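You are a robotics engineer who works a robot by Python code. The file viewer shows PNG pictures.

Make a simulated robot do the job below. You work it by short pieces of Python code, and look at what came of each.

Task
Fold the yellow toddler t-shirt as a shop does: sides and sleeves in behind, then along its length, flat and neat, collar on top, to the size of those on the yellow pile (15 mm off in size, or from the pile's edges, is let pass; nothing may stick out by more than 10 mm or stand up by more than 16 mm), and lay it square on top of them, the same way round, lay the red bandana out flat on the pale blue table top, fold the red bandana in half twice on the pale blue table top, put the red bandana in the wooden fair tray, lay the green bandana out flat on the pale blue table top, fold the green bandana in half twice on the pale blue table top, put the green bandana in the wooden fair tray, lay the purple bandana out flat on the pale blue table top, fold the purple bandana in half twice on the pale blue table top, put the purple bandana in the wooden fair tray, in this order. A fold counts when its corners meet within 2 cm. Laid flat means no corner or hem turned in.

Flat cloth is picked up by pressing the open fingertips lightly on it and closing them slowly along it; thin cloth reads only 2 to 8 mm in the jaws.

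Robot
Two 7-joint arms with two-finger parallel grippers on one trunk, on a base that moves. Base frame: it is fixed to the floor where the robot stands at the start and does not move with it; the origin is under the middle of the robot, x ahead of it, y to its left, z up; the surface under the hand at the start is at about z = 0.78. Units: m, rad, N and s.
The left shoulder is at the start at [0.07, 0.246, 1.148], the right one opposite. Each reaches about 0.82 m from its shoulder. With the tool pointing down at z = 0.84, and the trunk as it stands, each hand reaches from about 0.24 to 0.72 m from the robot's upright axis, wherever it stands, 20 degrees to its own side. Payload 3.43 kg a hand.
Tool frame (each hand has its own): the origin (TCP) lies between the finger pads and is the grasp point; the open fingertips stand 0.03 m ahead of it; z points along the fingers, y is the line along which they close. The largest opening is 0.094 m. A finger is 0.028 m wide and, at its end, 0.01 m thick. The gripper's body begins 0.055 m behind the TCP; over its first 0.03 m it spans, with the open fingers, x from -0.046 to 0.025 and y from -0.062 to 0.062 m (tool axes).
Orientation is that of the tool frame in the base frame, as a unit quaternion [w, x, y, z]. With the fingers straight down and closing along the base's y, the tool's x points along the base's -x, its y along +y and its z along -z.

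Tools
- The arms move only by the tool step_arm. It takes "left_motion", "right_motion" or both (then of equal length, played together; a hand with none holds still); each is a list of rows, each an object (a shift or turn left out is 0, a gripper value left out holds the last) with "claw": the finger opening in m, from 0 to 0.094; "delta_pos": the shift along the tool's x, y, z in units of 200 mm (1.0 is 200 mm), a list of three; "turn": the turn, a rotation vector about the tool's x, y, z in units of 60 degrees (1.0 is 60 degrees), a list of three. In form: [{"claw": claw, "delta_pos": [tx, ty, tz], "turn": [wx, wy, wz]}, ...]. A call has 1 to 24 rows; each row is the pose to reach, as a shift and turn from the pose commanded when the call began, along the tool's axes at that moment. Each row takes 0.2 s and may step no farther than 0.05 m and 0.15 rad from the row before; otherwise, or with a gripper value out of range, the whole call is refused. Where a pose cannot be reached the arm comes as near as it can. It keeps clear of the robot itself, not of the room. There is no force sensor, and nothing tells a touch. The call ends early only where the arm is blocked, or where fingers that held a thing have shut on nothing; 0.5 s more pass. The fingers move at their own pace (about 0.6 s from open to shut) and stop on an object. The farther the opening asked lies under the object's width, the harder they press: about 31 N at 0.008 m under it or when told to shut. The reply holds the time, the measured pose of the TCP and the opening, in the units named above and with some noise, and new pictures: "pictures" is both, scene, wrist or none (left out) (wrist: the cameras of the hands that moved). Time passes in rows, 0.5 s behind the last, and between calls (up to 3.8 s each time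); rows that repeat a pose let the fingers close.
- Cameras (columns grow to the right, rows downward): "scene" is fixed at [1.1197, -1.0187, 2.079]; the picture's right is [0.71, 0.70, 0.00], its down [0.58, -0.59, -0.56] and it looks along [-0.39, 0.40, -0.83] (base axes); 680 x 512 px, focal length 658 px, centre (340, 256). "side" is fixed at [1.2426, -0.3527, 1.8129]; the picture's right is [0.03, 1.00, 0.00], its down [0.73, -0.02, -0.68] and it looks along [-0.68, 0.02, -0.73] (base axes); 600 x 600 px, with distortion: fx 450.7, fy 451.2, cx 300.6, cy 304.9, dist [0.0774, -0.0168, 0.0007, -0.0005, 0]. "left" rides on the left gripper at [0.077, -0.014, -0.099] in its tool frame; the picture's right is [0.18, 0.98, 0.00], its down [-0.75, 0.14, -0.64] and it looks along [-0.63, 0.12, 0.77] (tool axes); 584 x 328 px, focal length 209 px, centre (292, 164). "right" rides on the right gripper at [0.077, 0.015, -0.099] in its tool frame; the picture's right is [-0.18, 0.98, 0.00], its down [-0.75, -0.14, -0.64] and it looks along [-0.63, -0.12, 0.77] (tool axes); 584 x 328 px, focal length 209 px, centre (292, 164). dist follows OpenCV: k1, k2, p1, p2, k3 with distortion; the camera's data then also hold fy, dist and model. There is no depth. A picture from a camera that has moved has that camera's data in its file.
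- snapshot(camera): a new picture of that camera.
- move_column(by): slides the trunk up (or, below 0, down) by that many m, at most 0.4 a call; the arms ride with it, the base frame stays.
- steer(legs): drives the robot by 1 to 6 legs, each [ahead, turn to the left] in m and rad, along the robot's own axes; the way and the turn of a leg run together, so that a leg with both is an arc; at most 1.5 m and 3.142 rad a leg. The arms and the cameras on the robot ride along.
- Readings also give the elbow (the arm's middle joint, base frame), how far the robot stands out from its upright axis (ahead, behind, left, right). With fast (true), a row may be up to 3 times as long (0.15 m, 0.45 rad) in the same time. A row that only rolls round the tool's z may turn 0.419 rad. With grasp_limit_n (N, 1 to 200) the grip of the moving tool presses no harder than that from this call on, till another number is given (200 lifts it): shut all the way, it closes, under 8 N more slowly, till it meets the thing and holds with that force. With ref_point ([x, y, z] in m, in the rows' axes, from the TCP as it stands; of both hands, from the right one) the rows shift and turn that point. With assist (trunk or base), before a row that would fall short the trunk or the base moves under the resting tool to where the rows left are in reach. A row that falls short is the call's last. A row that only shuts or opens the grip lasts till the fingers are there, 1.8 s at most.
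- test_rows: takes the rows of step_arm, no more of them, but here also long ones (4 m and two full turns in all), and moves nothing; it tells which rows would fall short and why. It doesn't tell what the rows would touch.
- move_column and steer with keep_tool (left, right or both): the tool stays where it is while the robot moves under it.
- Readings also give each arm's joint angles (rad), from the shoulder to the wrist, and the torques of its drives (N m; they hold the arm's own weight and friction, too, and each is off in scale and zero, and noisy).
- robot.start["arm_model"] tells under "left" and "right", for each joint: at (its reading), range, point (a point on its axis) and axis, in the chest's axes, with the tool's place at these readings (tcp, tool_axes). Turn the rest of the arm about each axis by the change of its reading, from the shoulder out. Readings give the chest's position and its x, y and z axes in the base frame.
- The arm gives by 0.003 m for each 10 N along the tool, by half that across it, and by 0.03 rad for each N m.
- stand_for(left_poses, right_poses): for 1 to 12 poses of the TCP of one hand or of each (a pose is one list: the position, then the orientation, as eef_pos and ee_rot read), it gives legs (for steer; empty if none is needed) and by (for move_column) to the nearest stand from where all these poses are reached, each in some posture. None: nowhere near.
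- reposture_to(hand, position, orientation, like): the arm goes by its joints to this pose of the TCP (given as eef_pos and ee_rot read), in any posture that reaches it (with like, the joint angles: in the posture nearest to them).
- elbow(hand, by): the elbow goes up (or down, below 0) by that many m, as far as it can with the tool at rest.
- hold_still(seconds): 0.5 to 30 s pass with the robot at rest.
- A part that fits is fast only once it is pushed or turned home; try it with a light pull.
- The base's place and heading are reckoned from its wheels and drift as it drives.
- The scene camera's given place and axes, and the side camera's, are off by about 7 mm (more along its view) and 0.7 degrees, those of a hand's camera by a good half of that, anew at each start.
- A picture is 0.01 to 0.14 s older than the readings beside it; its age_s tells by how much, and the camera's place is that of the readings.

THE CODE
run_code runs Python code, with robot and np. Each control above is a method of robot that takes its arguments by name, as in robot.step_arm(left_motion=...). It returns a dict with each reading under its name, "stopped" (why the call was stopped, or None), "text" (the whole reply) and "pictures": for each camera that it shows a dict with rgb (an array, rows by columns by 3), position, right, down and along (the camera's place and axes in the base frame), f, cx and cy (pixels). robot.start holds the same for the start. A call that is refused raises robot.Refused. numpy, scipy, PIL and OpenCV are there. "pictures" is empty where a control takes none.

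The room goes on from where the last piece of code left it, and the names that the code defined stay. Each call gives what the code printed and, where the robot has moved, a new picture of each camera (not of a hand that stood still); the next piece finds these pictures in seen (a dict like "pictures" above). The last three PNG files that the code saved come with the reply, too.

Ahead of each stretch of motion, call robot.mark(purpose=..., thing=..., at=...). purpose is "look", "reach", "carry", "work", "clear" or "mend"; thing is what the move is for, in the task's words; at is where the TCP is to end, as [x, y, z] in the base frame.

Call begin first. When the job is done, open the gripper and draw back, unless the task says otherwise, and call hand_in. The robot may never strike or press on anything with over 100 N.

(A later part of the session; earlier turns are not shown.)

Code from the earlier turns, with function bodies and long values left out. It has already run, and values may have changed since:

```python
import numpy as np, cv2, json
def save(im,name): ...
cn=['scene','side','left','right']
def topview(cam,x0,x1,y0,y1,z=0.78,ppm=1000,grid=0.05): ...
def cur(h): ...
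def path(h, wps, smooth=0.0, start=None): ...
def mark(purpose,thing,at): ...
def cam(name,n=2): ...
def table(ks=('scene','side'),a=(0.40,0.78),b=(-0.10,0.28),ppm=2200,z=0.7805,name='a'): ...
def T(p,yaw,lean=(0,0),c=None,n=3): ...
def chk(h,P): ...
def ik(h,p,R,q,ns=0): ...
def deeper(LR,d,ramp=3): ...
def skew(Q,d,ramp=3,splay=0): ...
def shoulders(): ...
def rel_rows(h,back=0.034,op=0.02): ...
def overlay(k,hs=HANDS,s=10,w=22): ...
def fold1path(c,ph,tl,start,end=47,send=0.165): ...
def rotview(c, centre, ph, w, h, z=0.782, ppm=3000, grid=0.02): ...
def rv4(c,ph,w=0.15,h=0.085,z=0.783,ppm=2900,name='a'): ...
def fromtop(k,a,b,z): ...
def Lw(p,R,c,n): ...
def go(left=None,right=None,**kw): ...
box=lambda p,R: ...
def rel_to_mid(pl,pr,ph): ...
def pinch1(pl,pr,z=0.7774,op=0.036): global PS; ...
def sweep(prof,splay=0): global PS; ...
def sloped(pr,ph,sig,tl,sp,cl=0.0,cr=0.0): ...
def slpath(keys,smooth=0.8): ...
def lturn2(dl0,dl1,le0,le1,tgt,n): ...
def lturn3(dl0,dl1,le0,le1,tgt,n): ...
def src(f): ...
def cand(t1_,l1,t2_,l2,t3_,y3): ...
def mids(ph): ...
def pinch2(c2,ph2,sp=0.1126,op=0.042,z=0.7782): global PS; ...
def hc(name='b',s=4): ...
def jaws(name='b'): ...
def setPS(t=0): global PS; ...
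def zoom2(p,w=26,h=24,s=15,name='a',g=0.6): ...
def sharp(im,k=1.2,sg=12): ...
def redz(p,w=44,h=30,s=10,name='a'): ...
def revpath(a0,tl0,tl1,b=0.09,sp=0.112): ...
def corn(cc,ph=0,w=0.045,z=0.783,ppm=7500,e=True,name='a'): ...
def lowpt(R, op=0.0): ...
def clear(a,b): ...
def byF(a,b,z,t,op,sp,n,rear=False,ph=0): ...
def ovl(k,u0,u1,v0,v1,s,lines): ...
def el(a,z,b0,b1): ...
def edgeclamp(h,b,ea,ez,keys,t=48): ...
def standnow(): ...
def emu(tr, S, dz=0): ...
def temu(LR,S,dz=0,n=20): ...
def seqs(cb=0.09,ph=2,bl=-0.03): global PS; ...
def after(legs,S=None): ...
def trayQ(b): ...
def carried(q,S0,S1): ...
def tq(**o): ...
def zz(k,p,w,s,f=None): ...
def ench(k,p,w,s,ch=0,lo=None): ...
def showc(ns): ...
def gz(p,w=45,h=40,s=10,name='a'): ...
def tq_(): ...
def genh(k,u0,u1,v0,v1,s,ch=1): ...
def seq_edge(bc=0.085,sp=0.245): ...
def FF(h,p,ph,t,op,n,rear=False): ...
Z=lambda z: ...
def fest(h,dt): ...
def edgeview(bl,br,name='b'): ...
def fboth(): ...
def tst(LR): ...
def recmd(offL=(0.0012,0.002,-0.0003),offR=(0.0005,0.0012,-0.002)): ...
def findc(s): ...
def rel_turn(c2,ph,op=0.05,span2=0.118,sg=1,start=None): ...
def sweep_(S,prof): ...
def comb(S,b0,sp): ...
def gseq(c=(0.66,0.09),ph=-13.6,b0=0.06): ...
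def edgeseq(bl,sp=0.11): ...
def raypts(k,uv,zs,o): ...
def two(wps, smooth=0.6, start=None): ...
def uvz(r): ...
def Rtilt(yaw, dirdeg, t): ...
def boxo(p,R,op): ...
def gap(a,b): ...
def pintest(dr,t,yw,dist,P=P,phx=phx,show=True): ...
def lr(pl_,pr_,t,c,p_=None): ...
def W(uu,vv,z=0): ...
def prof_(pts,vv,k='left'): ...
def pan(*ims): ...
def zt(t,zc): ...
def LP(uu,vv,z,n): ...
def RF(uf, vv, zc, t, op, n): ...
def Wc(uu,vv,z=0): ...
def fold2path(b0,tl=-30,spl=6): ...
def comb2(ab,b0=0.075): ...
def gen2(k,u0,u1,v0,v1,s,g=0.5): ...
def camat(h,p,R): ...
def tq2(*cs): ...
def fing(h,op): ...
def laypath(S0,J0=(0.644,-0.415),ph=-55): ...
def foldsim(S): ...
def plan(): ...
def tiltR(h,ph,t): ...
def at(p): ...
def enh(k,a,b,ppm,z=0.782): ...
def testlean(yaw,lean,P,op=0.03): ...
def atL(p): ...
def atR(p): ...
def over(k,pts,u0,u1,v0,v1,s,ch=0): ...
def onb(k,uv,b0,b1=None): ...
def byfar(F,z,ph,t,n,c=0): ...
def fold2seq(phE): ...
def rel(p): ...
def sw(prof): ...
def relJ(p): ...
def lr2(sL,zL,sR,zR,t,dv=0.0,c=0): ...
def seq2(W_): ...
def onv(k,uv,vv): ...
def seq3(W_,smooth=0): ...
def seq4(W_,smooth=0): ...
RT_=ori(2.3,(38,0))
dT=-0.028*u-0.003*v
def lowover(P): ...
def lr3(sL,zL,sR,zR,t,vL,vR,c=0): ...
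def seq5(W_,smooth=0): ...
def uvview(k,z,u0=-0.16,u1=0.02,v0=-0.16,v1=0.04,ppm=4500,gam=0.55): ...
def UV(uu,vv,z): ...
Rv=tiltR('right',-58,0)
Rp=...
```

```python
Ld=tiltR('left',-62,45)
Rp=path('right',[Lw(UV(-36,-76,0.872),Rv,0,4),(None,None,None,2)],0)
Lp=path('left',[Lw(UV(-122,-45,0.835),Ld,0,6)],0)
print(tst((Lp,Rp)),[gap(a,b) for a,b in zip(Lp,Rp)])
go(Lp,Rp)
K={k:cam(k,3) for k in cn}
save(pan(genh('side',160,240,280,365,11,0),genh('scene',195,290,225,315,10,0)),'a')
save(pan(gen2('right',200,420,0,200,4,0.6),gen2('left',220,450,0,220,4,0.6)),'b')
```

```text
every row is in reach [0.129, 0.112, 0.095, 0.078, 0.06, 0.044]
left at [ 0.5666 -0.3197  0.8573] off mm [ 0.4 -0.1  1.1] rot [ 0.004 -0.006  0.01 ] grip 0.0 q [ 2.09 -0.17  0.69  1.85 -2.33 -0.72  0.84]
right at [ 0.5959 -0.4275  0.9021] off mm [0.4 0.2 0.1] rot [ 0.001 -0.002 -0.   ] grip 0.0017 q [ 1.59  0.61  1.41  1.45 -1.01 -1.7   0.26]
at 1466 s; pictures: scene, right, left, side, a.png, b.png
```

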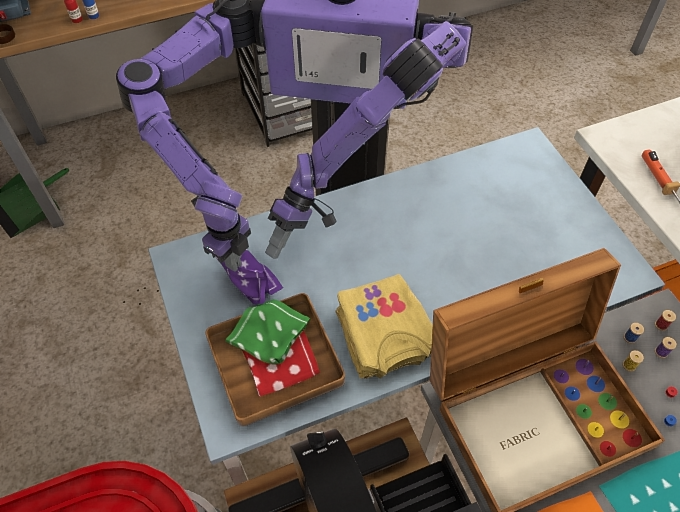

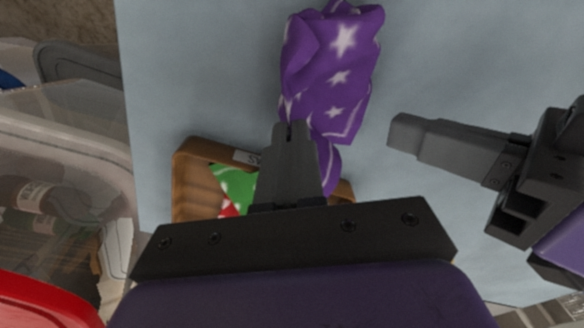

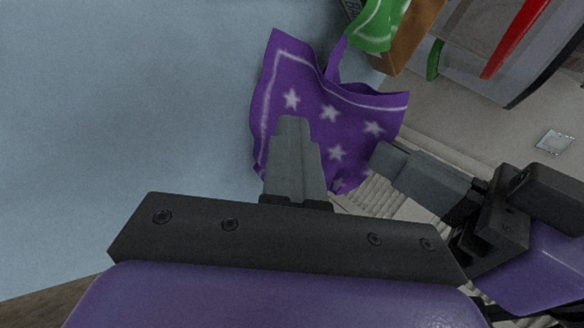

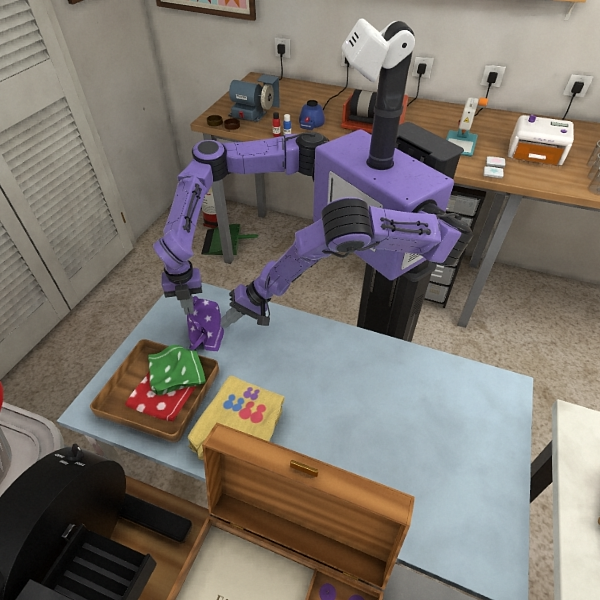

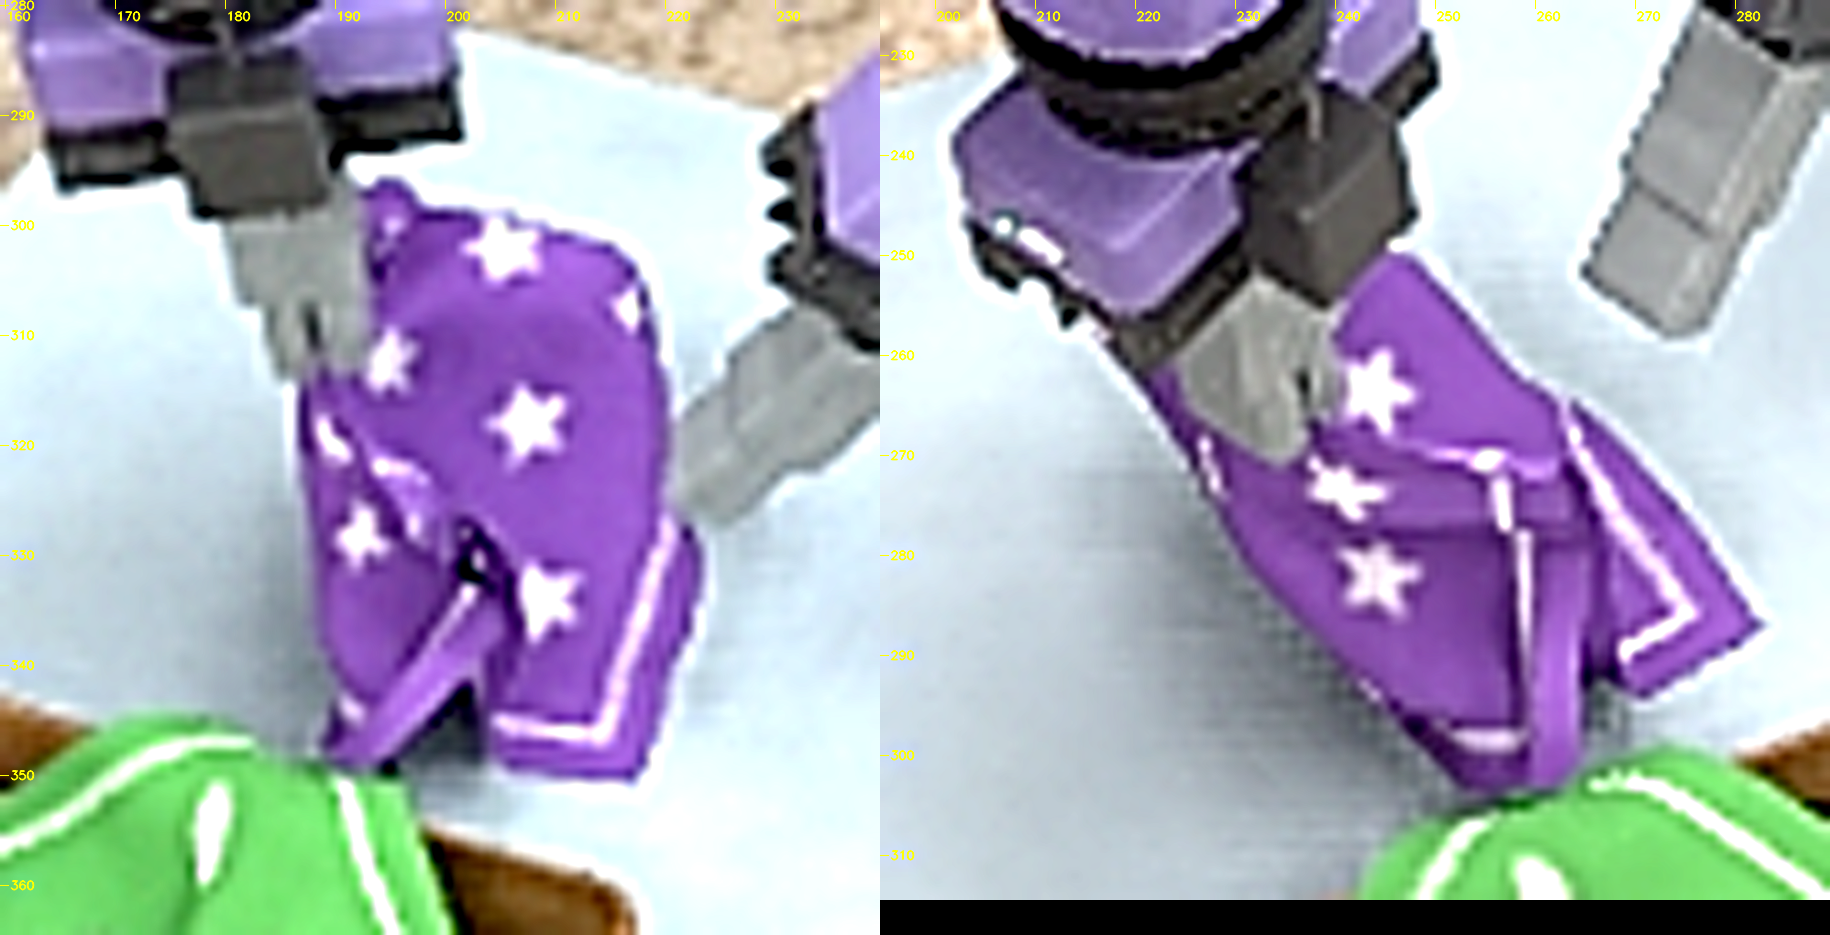

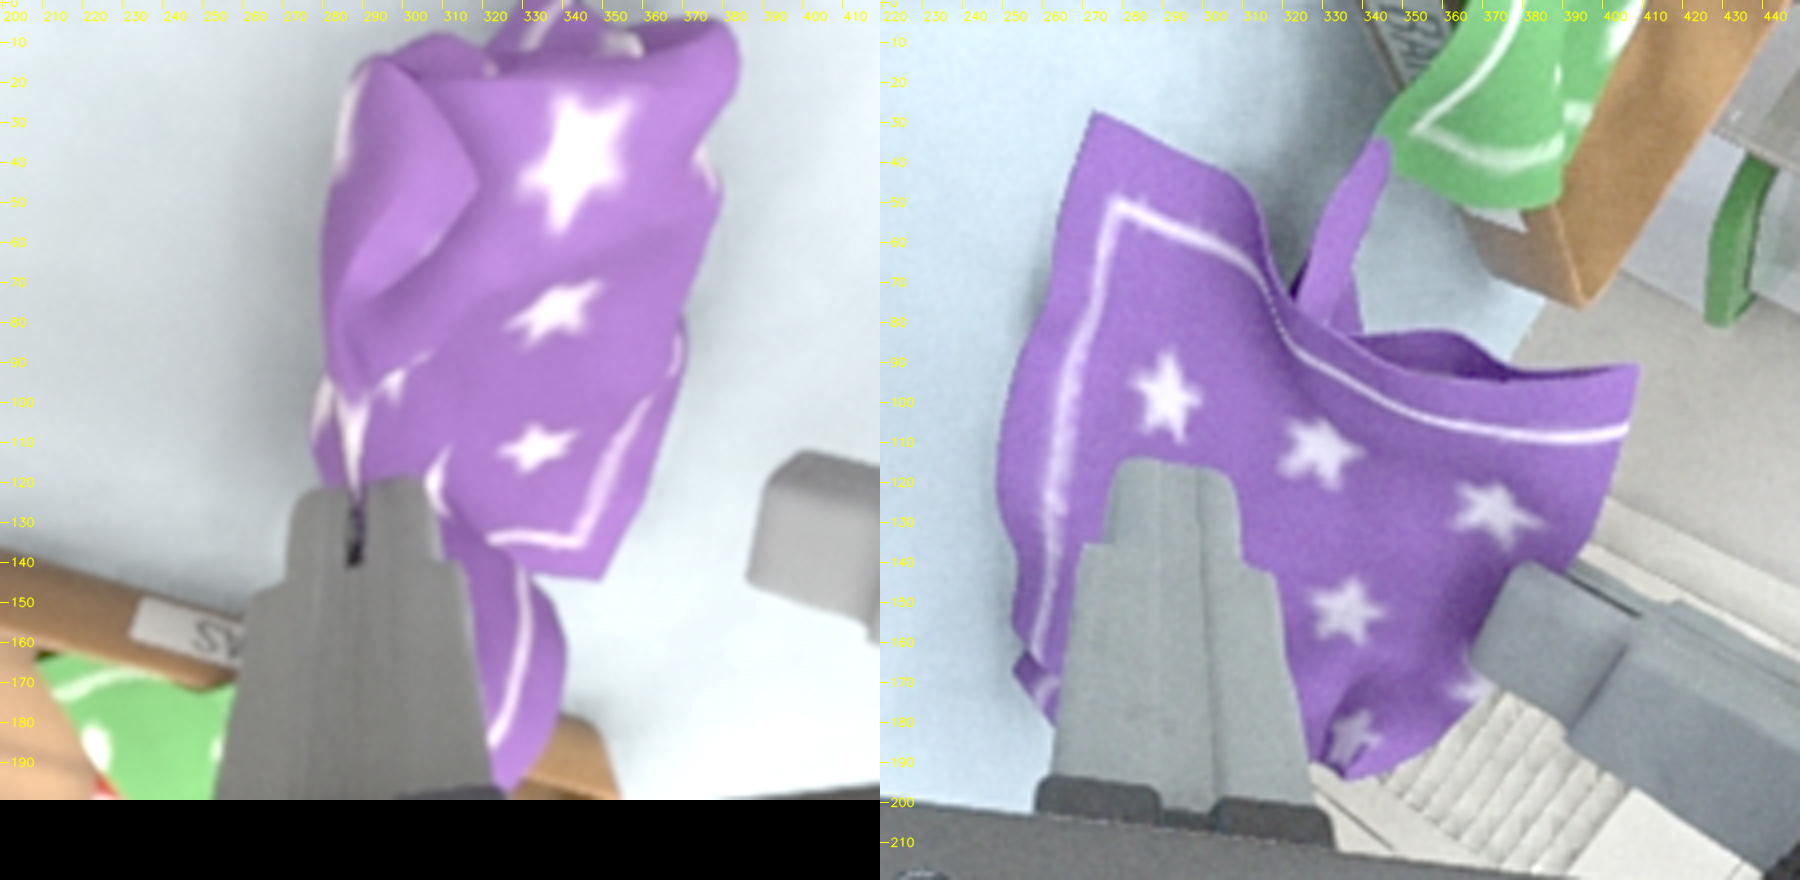

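```python
def LC(p,ph,t,n,z=0.7803):
    R=tiltR('left',ph,t);q=np.array([p[0],p[1],z])-lowpt(R);return Lw(q,R,0,n)
def RV(p,ph,n,c=0): return Lw(np.array(p),tiltR('right',ph,0),c,n)
Lp=path('left',[LC(UV(-94,-33,0),-62,45,2,0.80),LC(UV(-93,-33,0),-62,45,3),(None,None,None,1)],0)
Rp=[cur('right')]*len(Lp)
Lp+=path('left',[LC(UV(-118,-32,0),-62,45,3),LC(UV(-175,-15,0),-70,45,4),LC((0.60,-0.215),-81,45,4),LC((0.62,-0.178),-89,45,3)],0.5,start=Lp[-1])
Rp+=path('right',[RV(UV(-78,-68,0.893),-58,3),RV(UV(-104,-60,0.868),-66,4),RV((0.578,-0.315,0.83),-79,4),RV((0.585,-0.292,0.806),-87,3)],0.5)
print(tst((Lp,Rp)),chk('left',Lp),chk('right',Rp),[gap(a,b) for a,b in zip(Lp,Rp)])
print([boxo(*q[:3])[:,0].max().round(3) for q in Lp[::3]])
```

```text
every row is in reach [0.024 0.048] [0.016 0.057] [0.039, 0.037, 0.042, 0.047, 0.052, 0.052, 0.05, 0.046, 0.042, 0.049, 0.056, 0.059, 0.06, 0.057, 0.053, 0.05, 0.048, 0.05, 0.054, 0.059]
[0.641, 0.656, 0.652, 0.642, 0.64, 0.67, 0.699]
at 1466 s; pictures: scene, side
```

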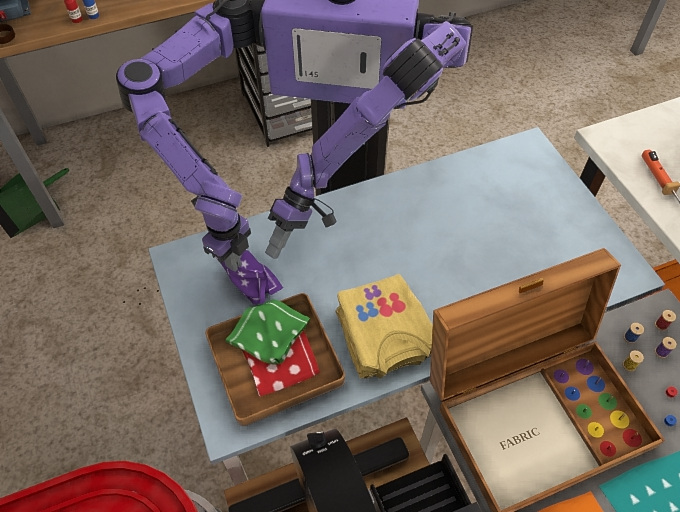

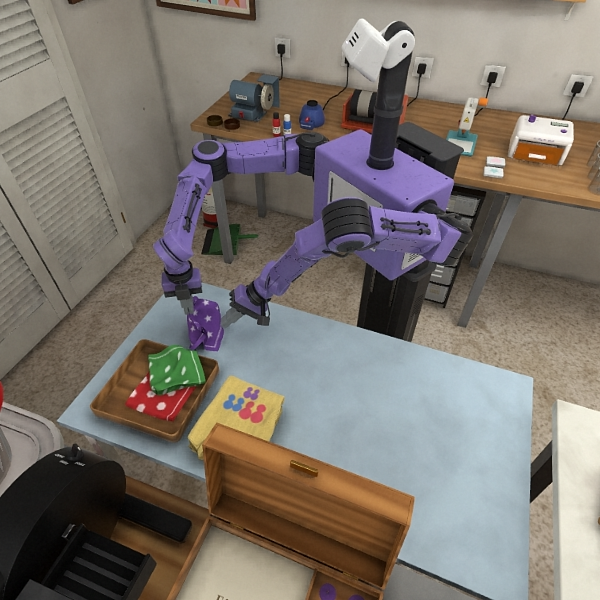

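```python
go(Lp[:13],Rp[:13])
K={k:cam(k,3) for k in cn}
save(pan(genh('side',175,265,280,365,10,0),genh('scene',205,310,215,315,9,0)),'a')
save(pan(gen2('right',170,450,0,200,3,0.6),gen2('left',220,480,0,200,3,0.6)),'b')
```

```text
left at [ 0.5705 -0.2641  0.8098] off mm [0.7 0.  2.5] rot [-0.005 -0.009  0.009] grip 0.0 q [ 1.91  0.07  0.64  1.96 -2.7  -0.79  0.83]
right at [ 0.574  -0.3606  0.8978] off mm [0.7 0.5 0.1] rot [-0.003 -0.003 -0.003] grip 0.0017 q [ 1.63  0.6   1.35  1.66 -1.04 -1.66  0.59]
at 1470 s; pictures: scene, right, left, side, a.png, b.png
```

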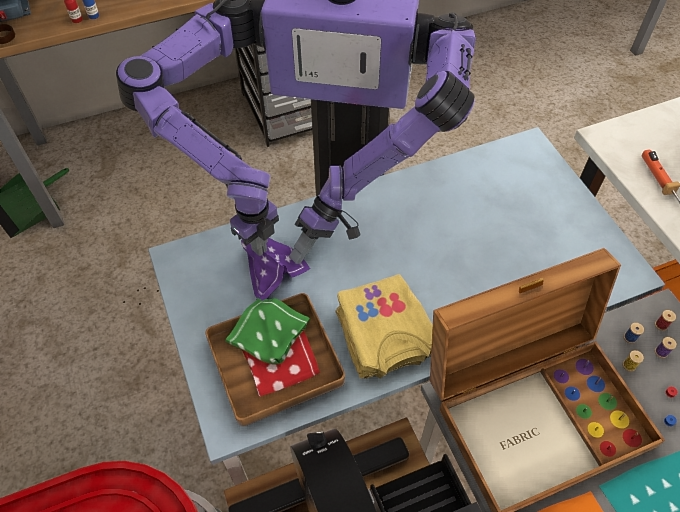

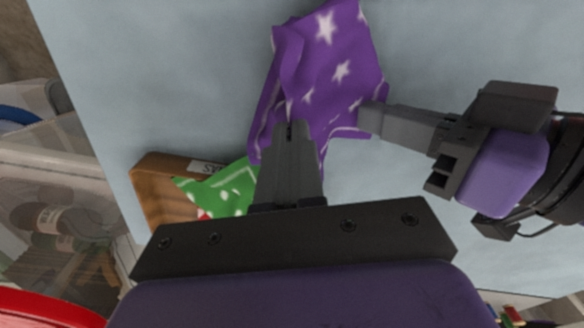

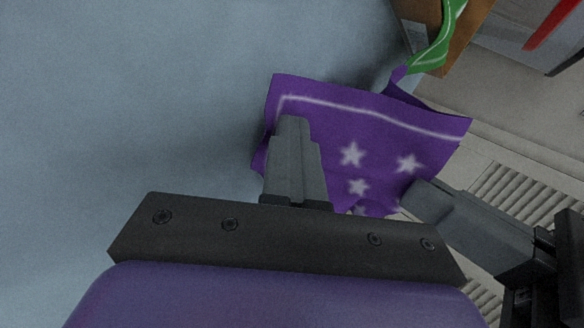

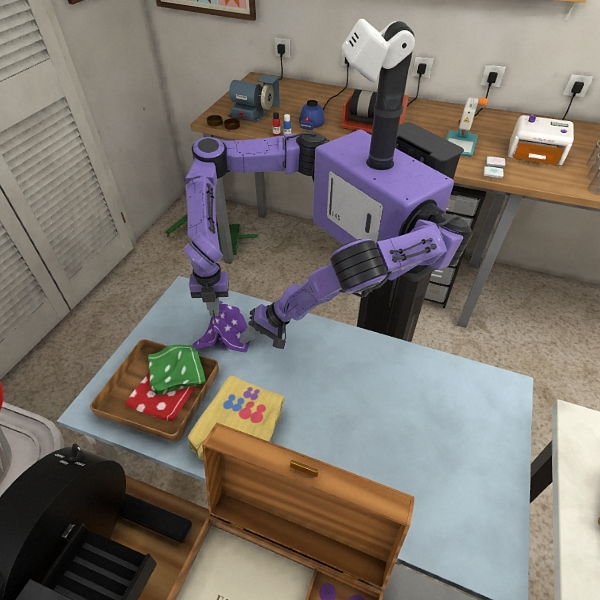

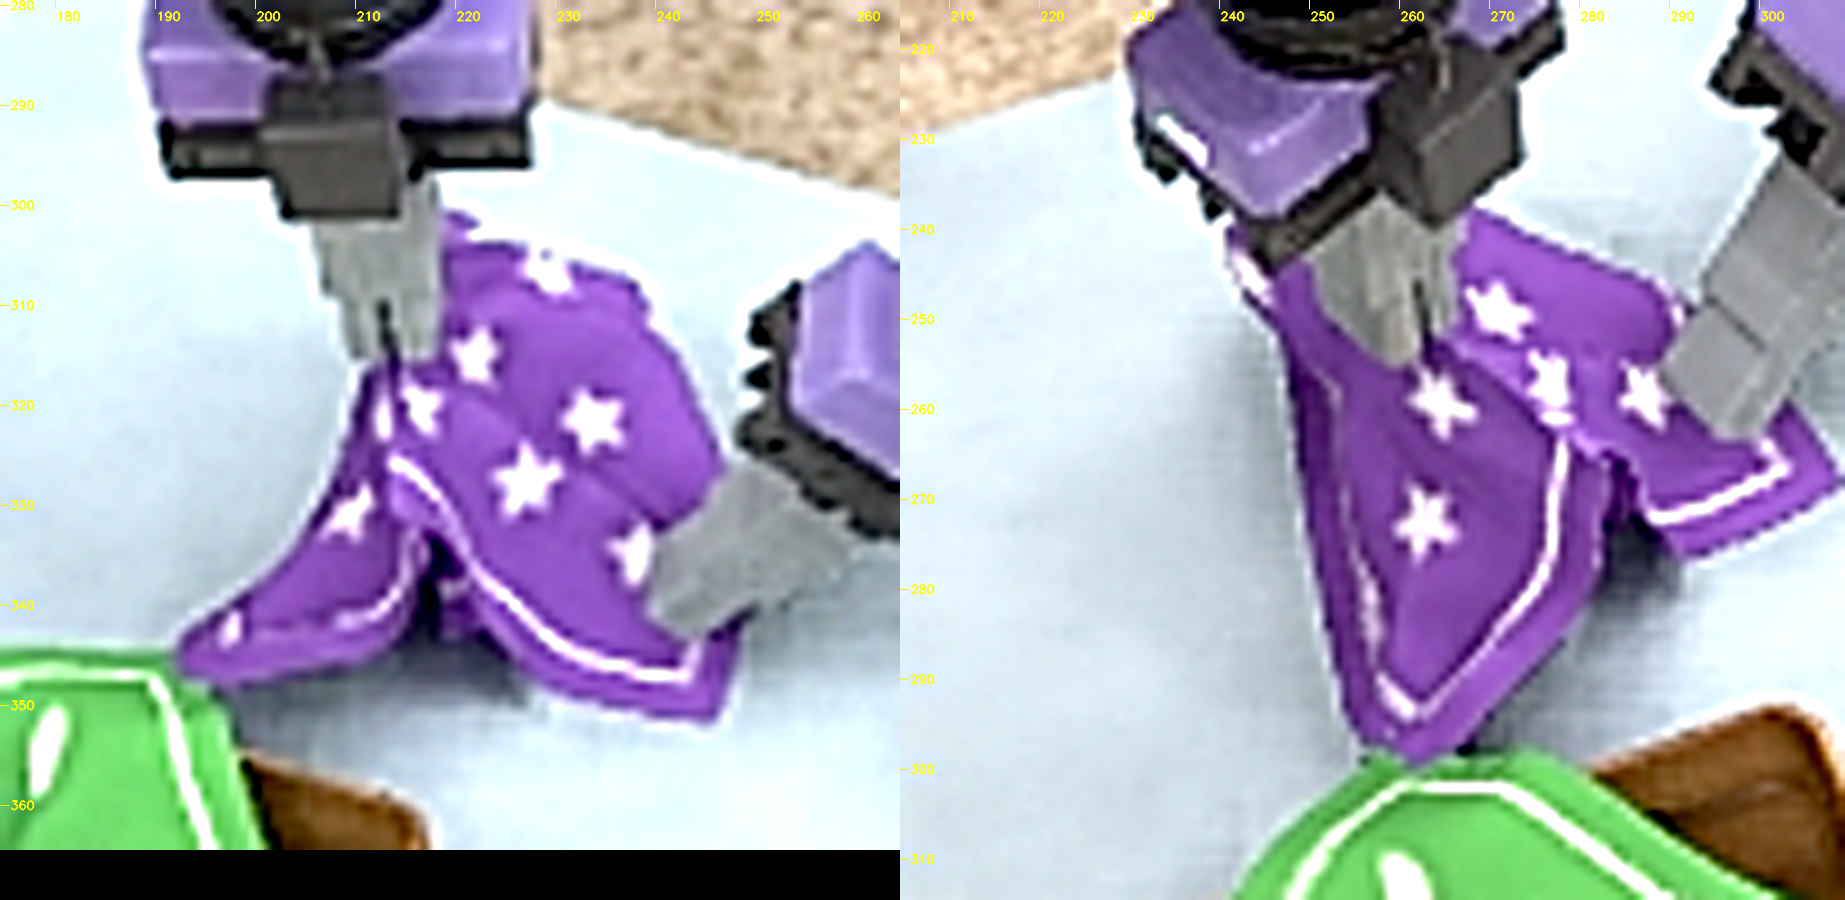

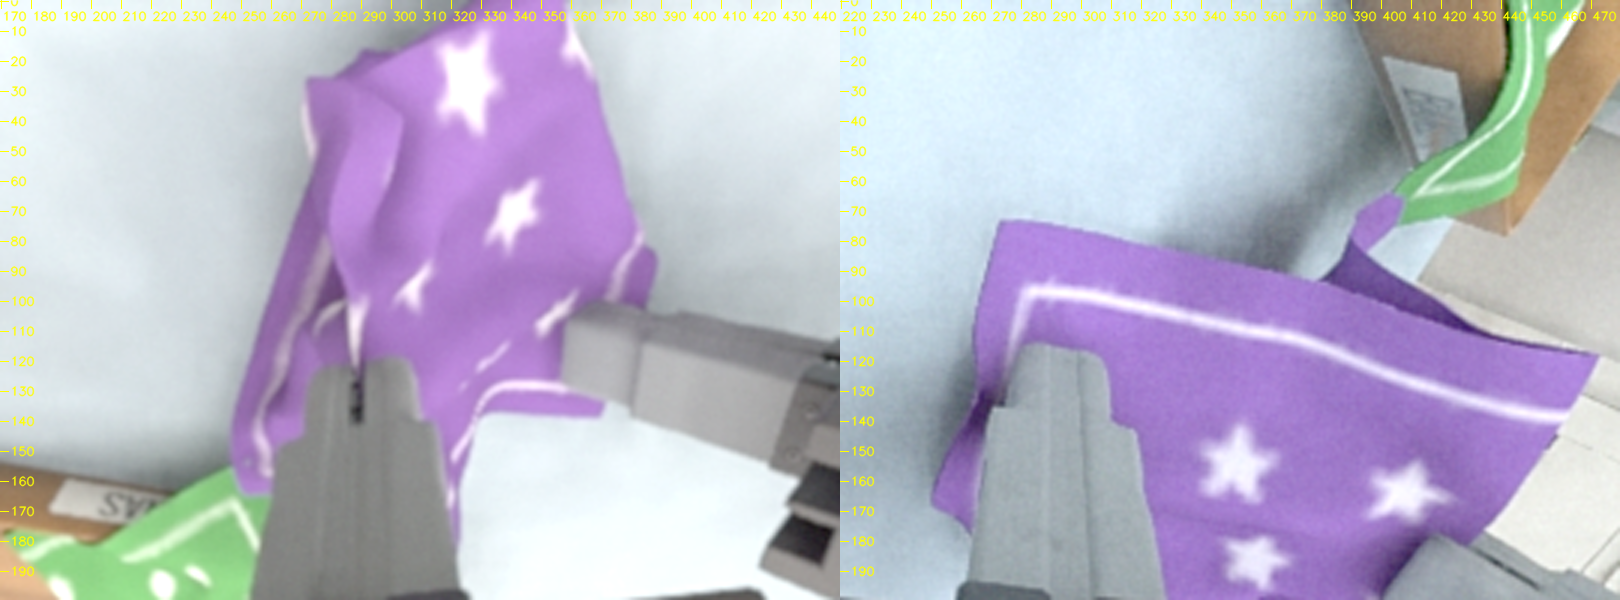

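```python
go(Lp[13:],Rp[13:])
K={k:cam(k,3) for k in cn}
table(ks=('scene','side'),a=(0.45,0.72),b=(-0.45,-0.12),ppm=2600,z=0.785,name='a')
save(pan(gen2('right',100,480,0,200,3,0.6),gen2('left',220,480,0,200,3,0.6)),'b')
```

```text
left at [ 0.6198 -0.1634  0.8099] off mm [0.  0.4 2.6] rot [-0.003 -0.007  0.009] grip 0.0 q [ 1.77  0.76  0.72  2.09 -2.86 -0.32 -0.14]
right at [ 0.5861 -0.2918  0.8355] off mm [ 1.1  0.2 -0.5] rot [-0.002  0.001 -0.002] grip 0.0017 q [ 1.55  0.41  1.28  1.61 -1.16 -1.51  1.05]
at 1472 s; pictures: scene, right, left, side, a.png, b.png
```

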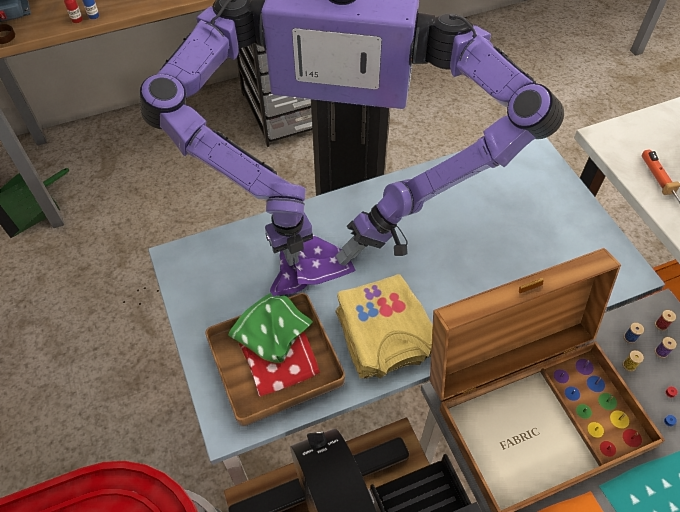

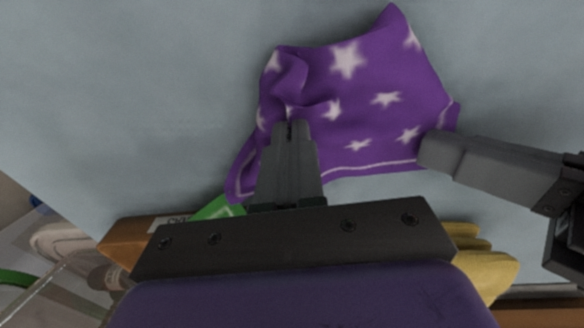

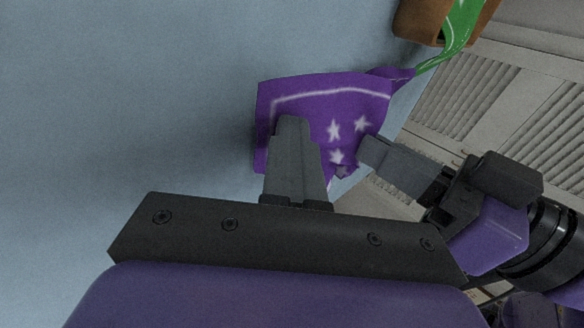

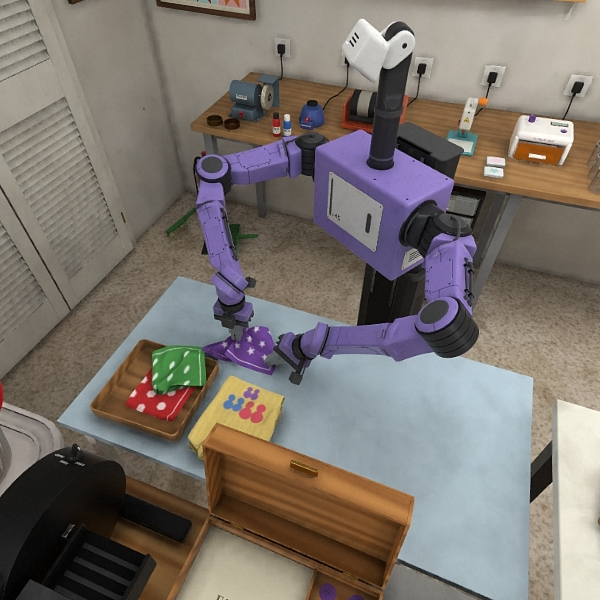

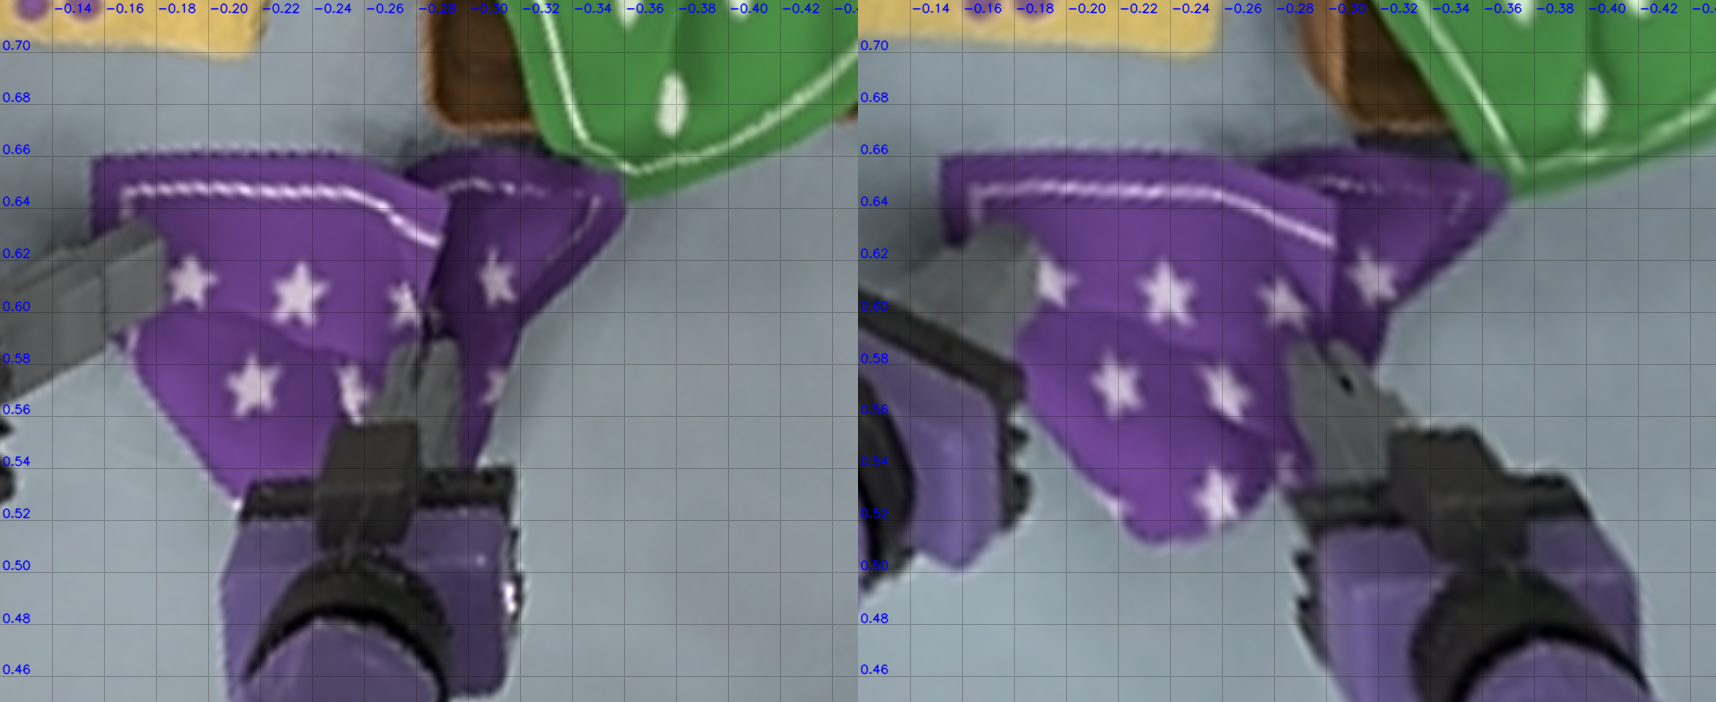

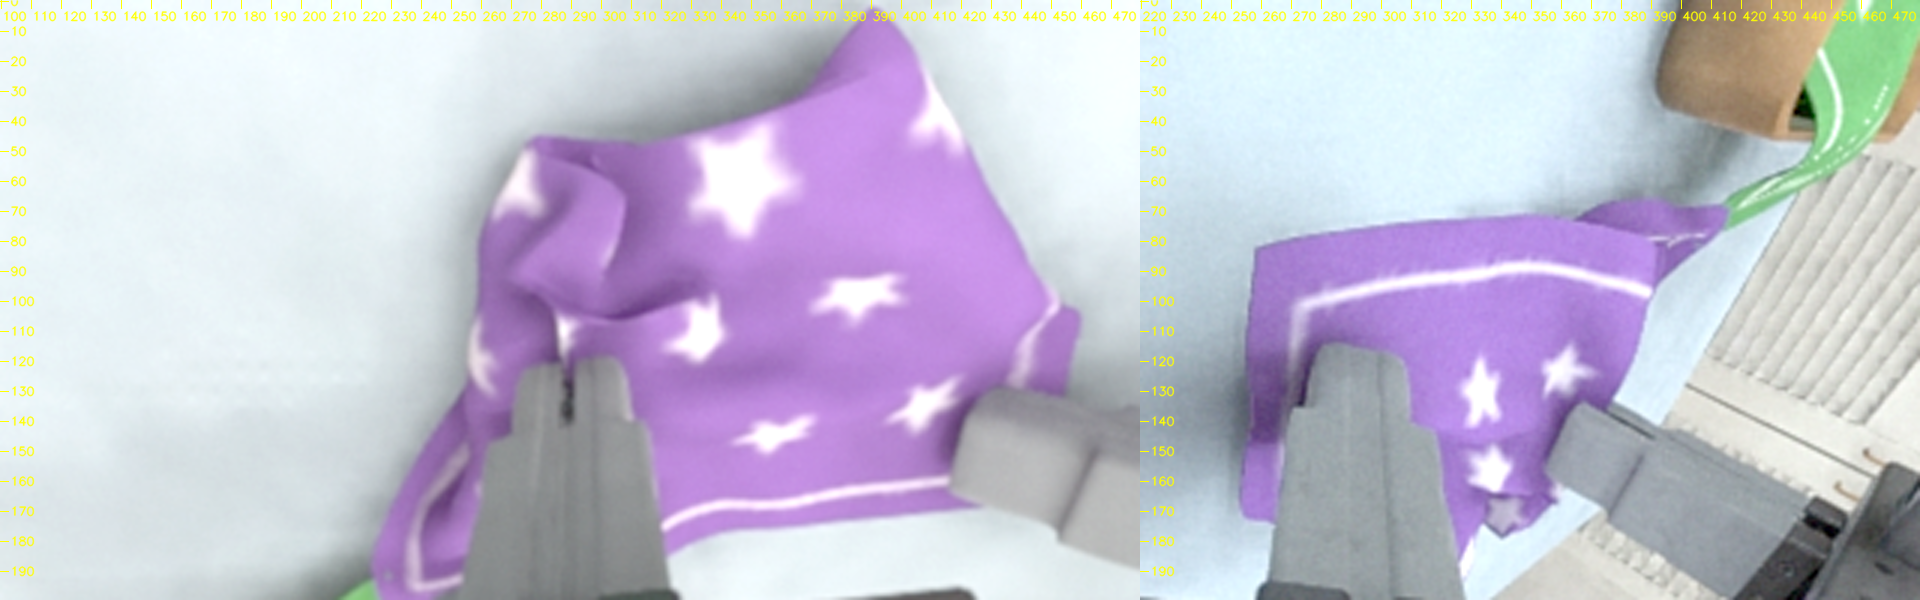

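```python
K={k:cam(k,8) for k in cn}
table(ks=('scene','side'),a=(0.62,0.93),b=(-0.55,-0.26),ppm=3000,z=0.80,name='a')
save(pan(genh('side',140,225,330,410,11,1),genh('scene',215,325,280,380,9,1)),'b')
```

```text
at 1472 s; pictures: a.png, b.png
```

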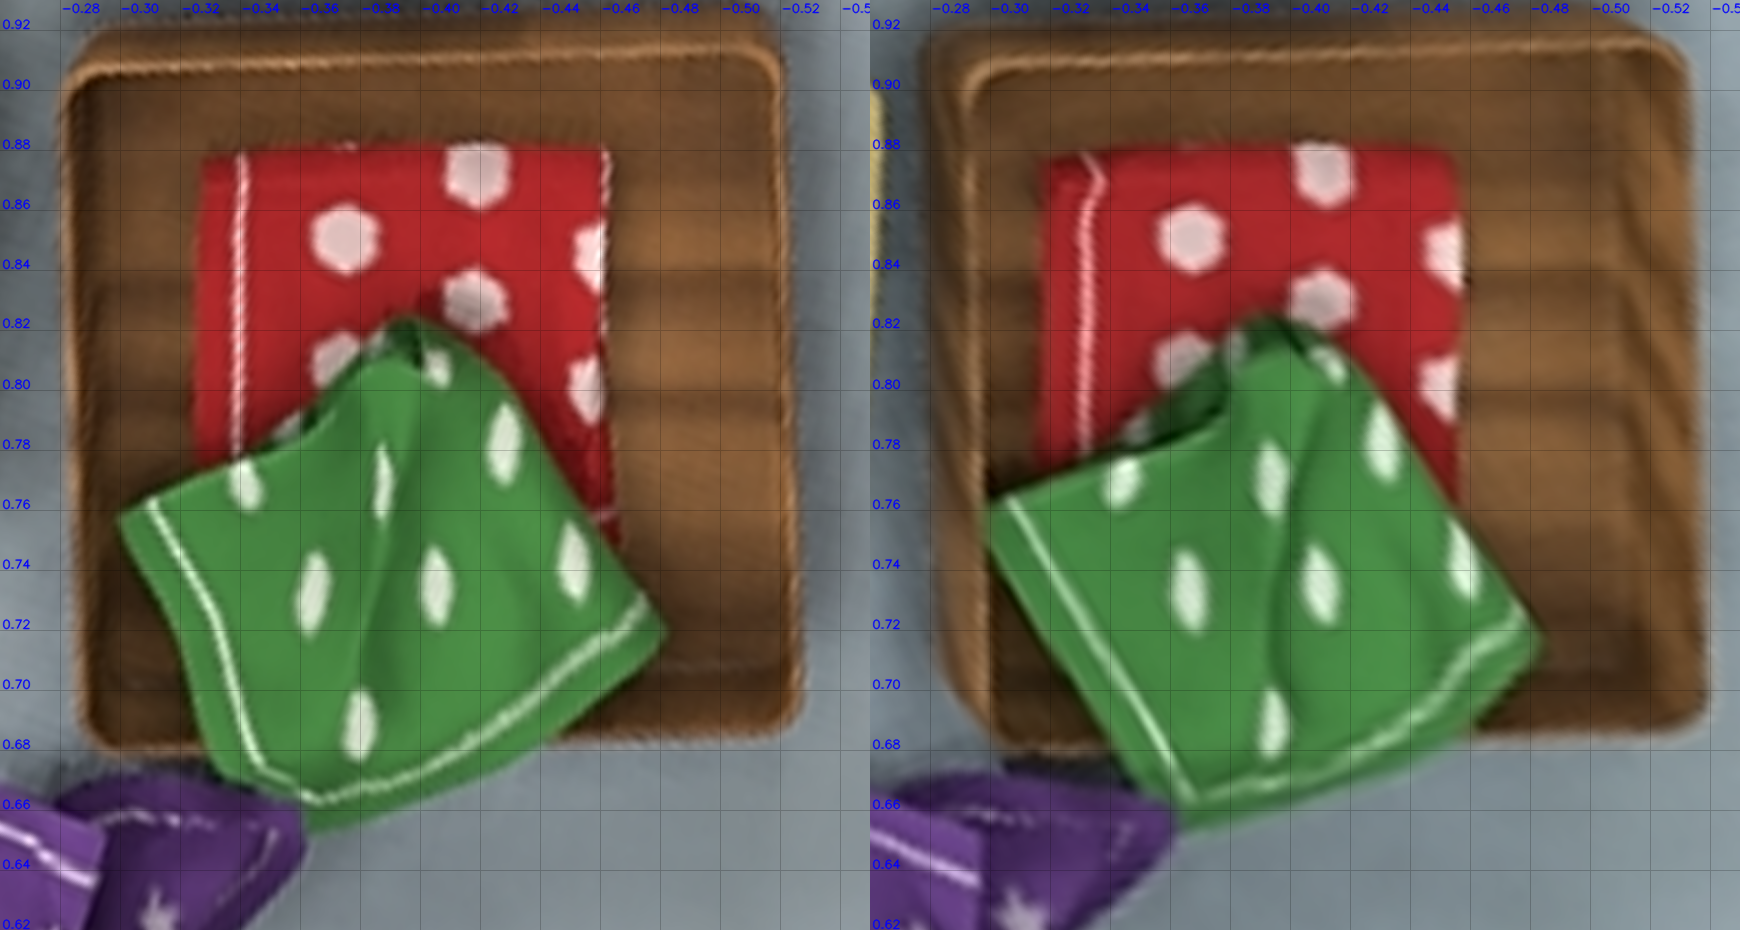

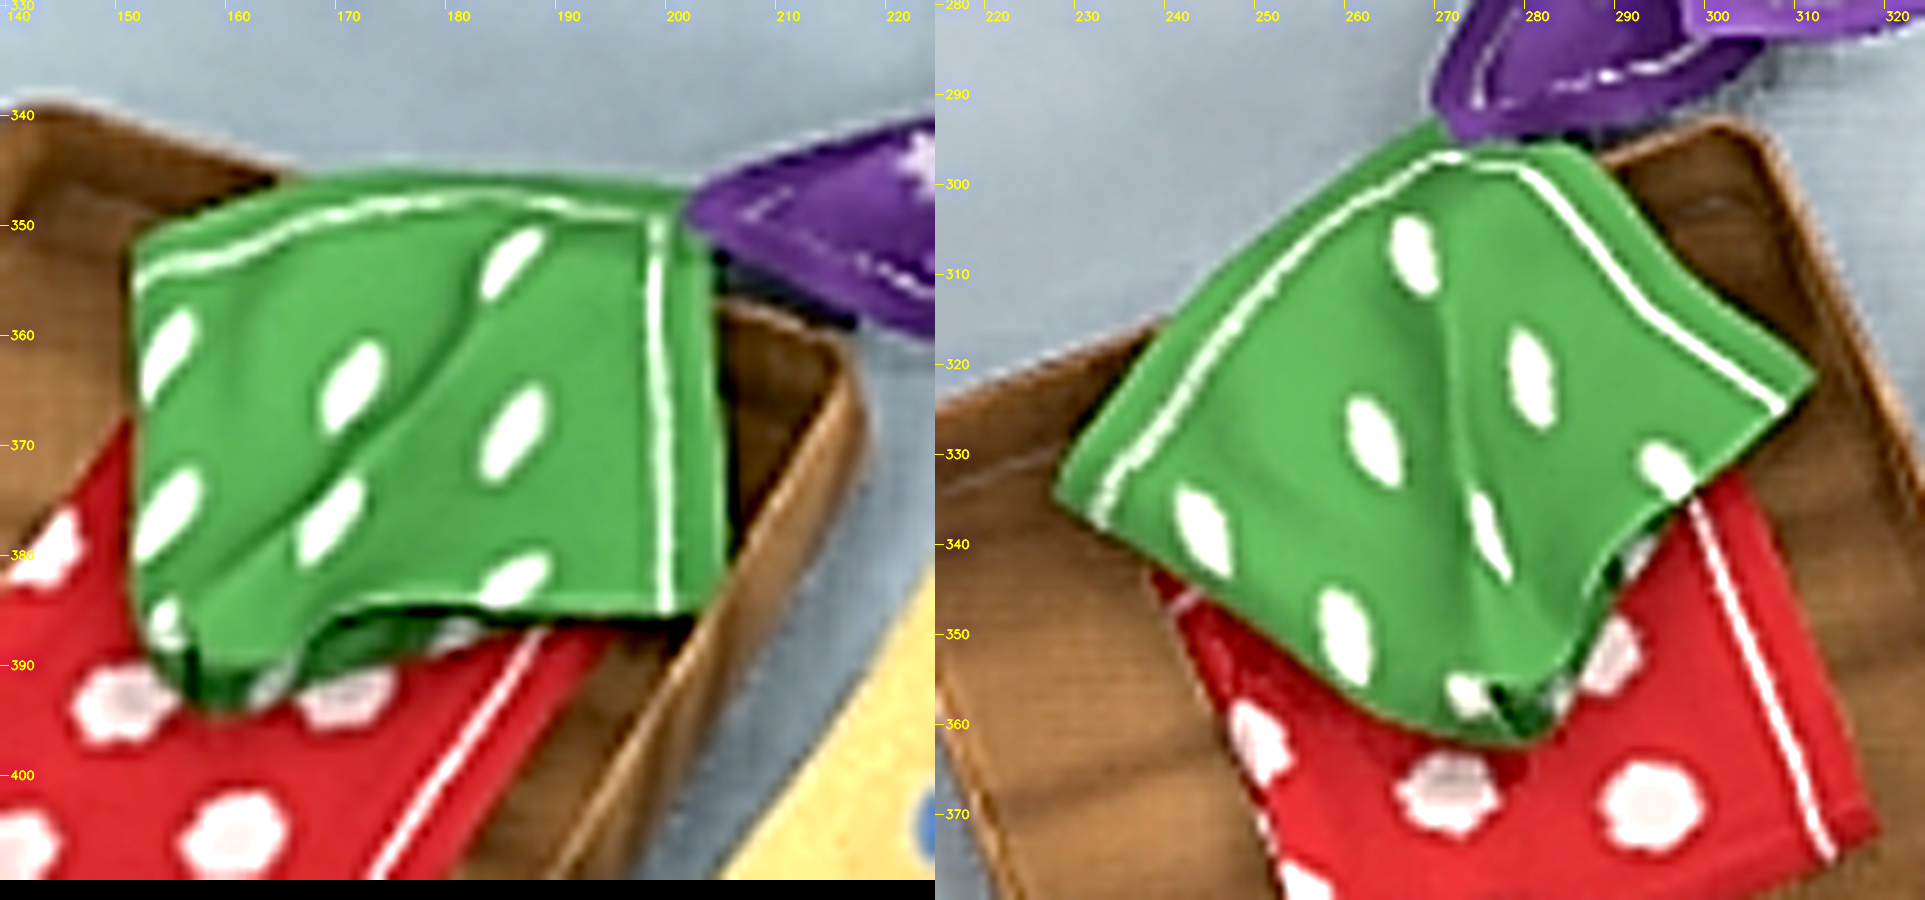

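```python
Rp=path('right',[RV((0.59,-0.312,0.83),-87,2),RV((0.598,-0.345,0.825),-87,3),RV((0.598,-0.348,0.812),-87,1)],0.4)
Lp=path('left',[LC((0.622,-0.200),-89,45,2),LC((0.628,-0.234),-89,45,3),LC((0.628,-0.236),-89,45,1)],0.4)
gT=np.array([0.765,-0.552,0.808])+dT
Rp+=path('right',[RV((0.598,-0.348,0.812),-87,2,0.02),RV((0.598,-0.352,0.85),-87,2,0.02)],0,start=Rp[-1])
Rp+=path('right',[T((0.63,-0.44,0.875),3,(16,0),0.022,4),Lw(gT-0.04*RT_[:,2]+Z(0.008),RT_,0.022,4),Lw(gT,RT_,0.022,3)],0.5,start=Rp[-1])
print(tst((Lp,Rp)),chk('right',Rp),min(gap(a,b) for a,b in zip(Lp,Rp)))
mark('mend','purple bandana (slacken the snagged corner)',Rp[5][0]);go(Lp,Rp[:-3])
K={k:cam(k,3) for k in cn}
table(ks=('scene','side'),a=(0.47,0.84),b=(-0.56,-0.16),ppm=2200,z=0.79,name='a')
save(topview(K['right'],0.68,0.84,-0.58,-0.46,0.817,5000,0.01),'b')
```

```text
every row is in reach [0.032 0.096] 0.058
left at [ 0.6277 -0.2209  0.8098] off mm [-0.1  1.   2.5] rot [-0.003 -0.006  0.006] grip 0.0 q [ 1.68  0.62  0.86  1.92 -2.6  -0.33 -0.32]
right at [ 0.7034 -0.527   0.8703] off mm [ 0.3  0.5 -0.3] rot [-0.002 -0.004 -0.003] grip 0.0226 q [ 1.37  0.63  1.54  1.16 -1.45 -0.82  0.17]
at 1477 s; pictures: scene, right, left, side, a.png, b.png
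```

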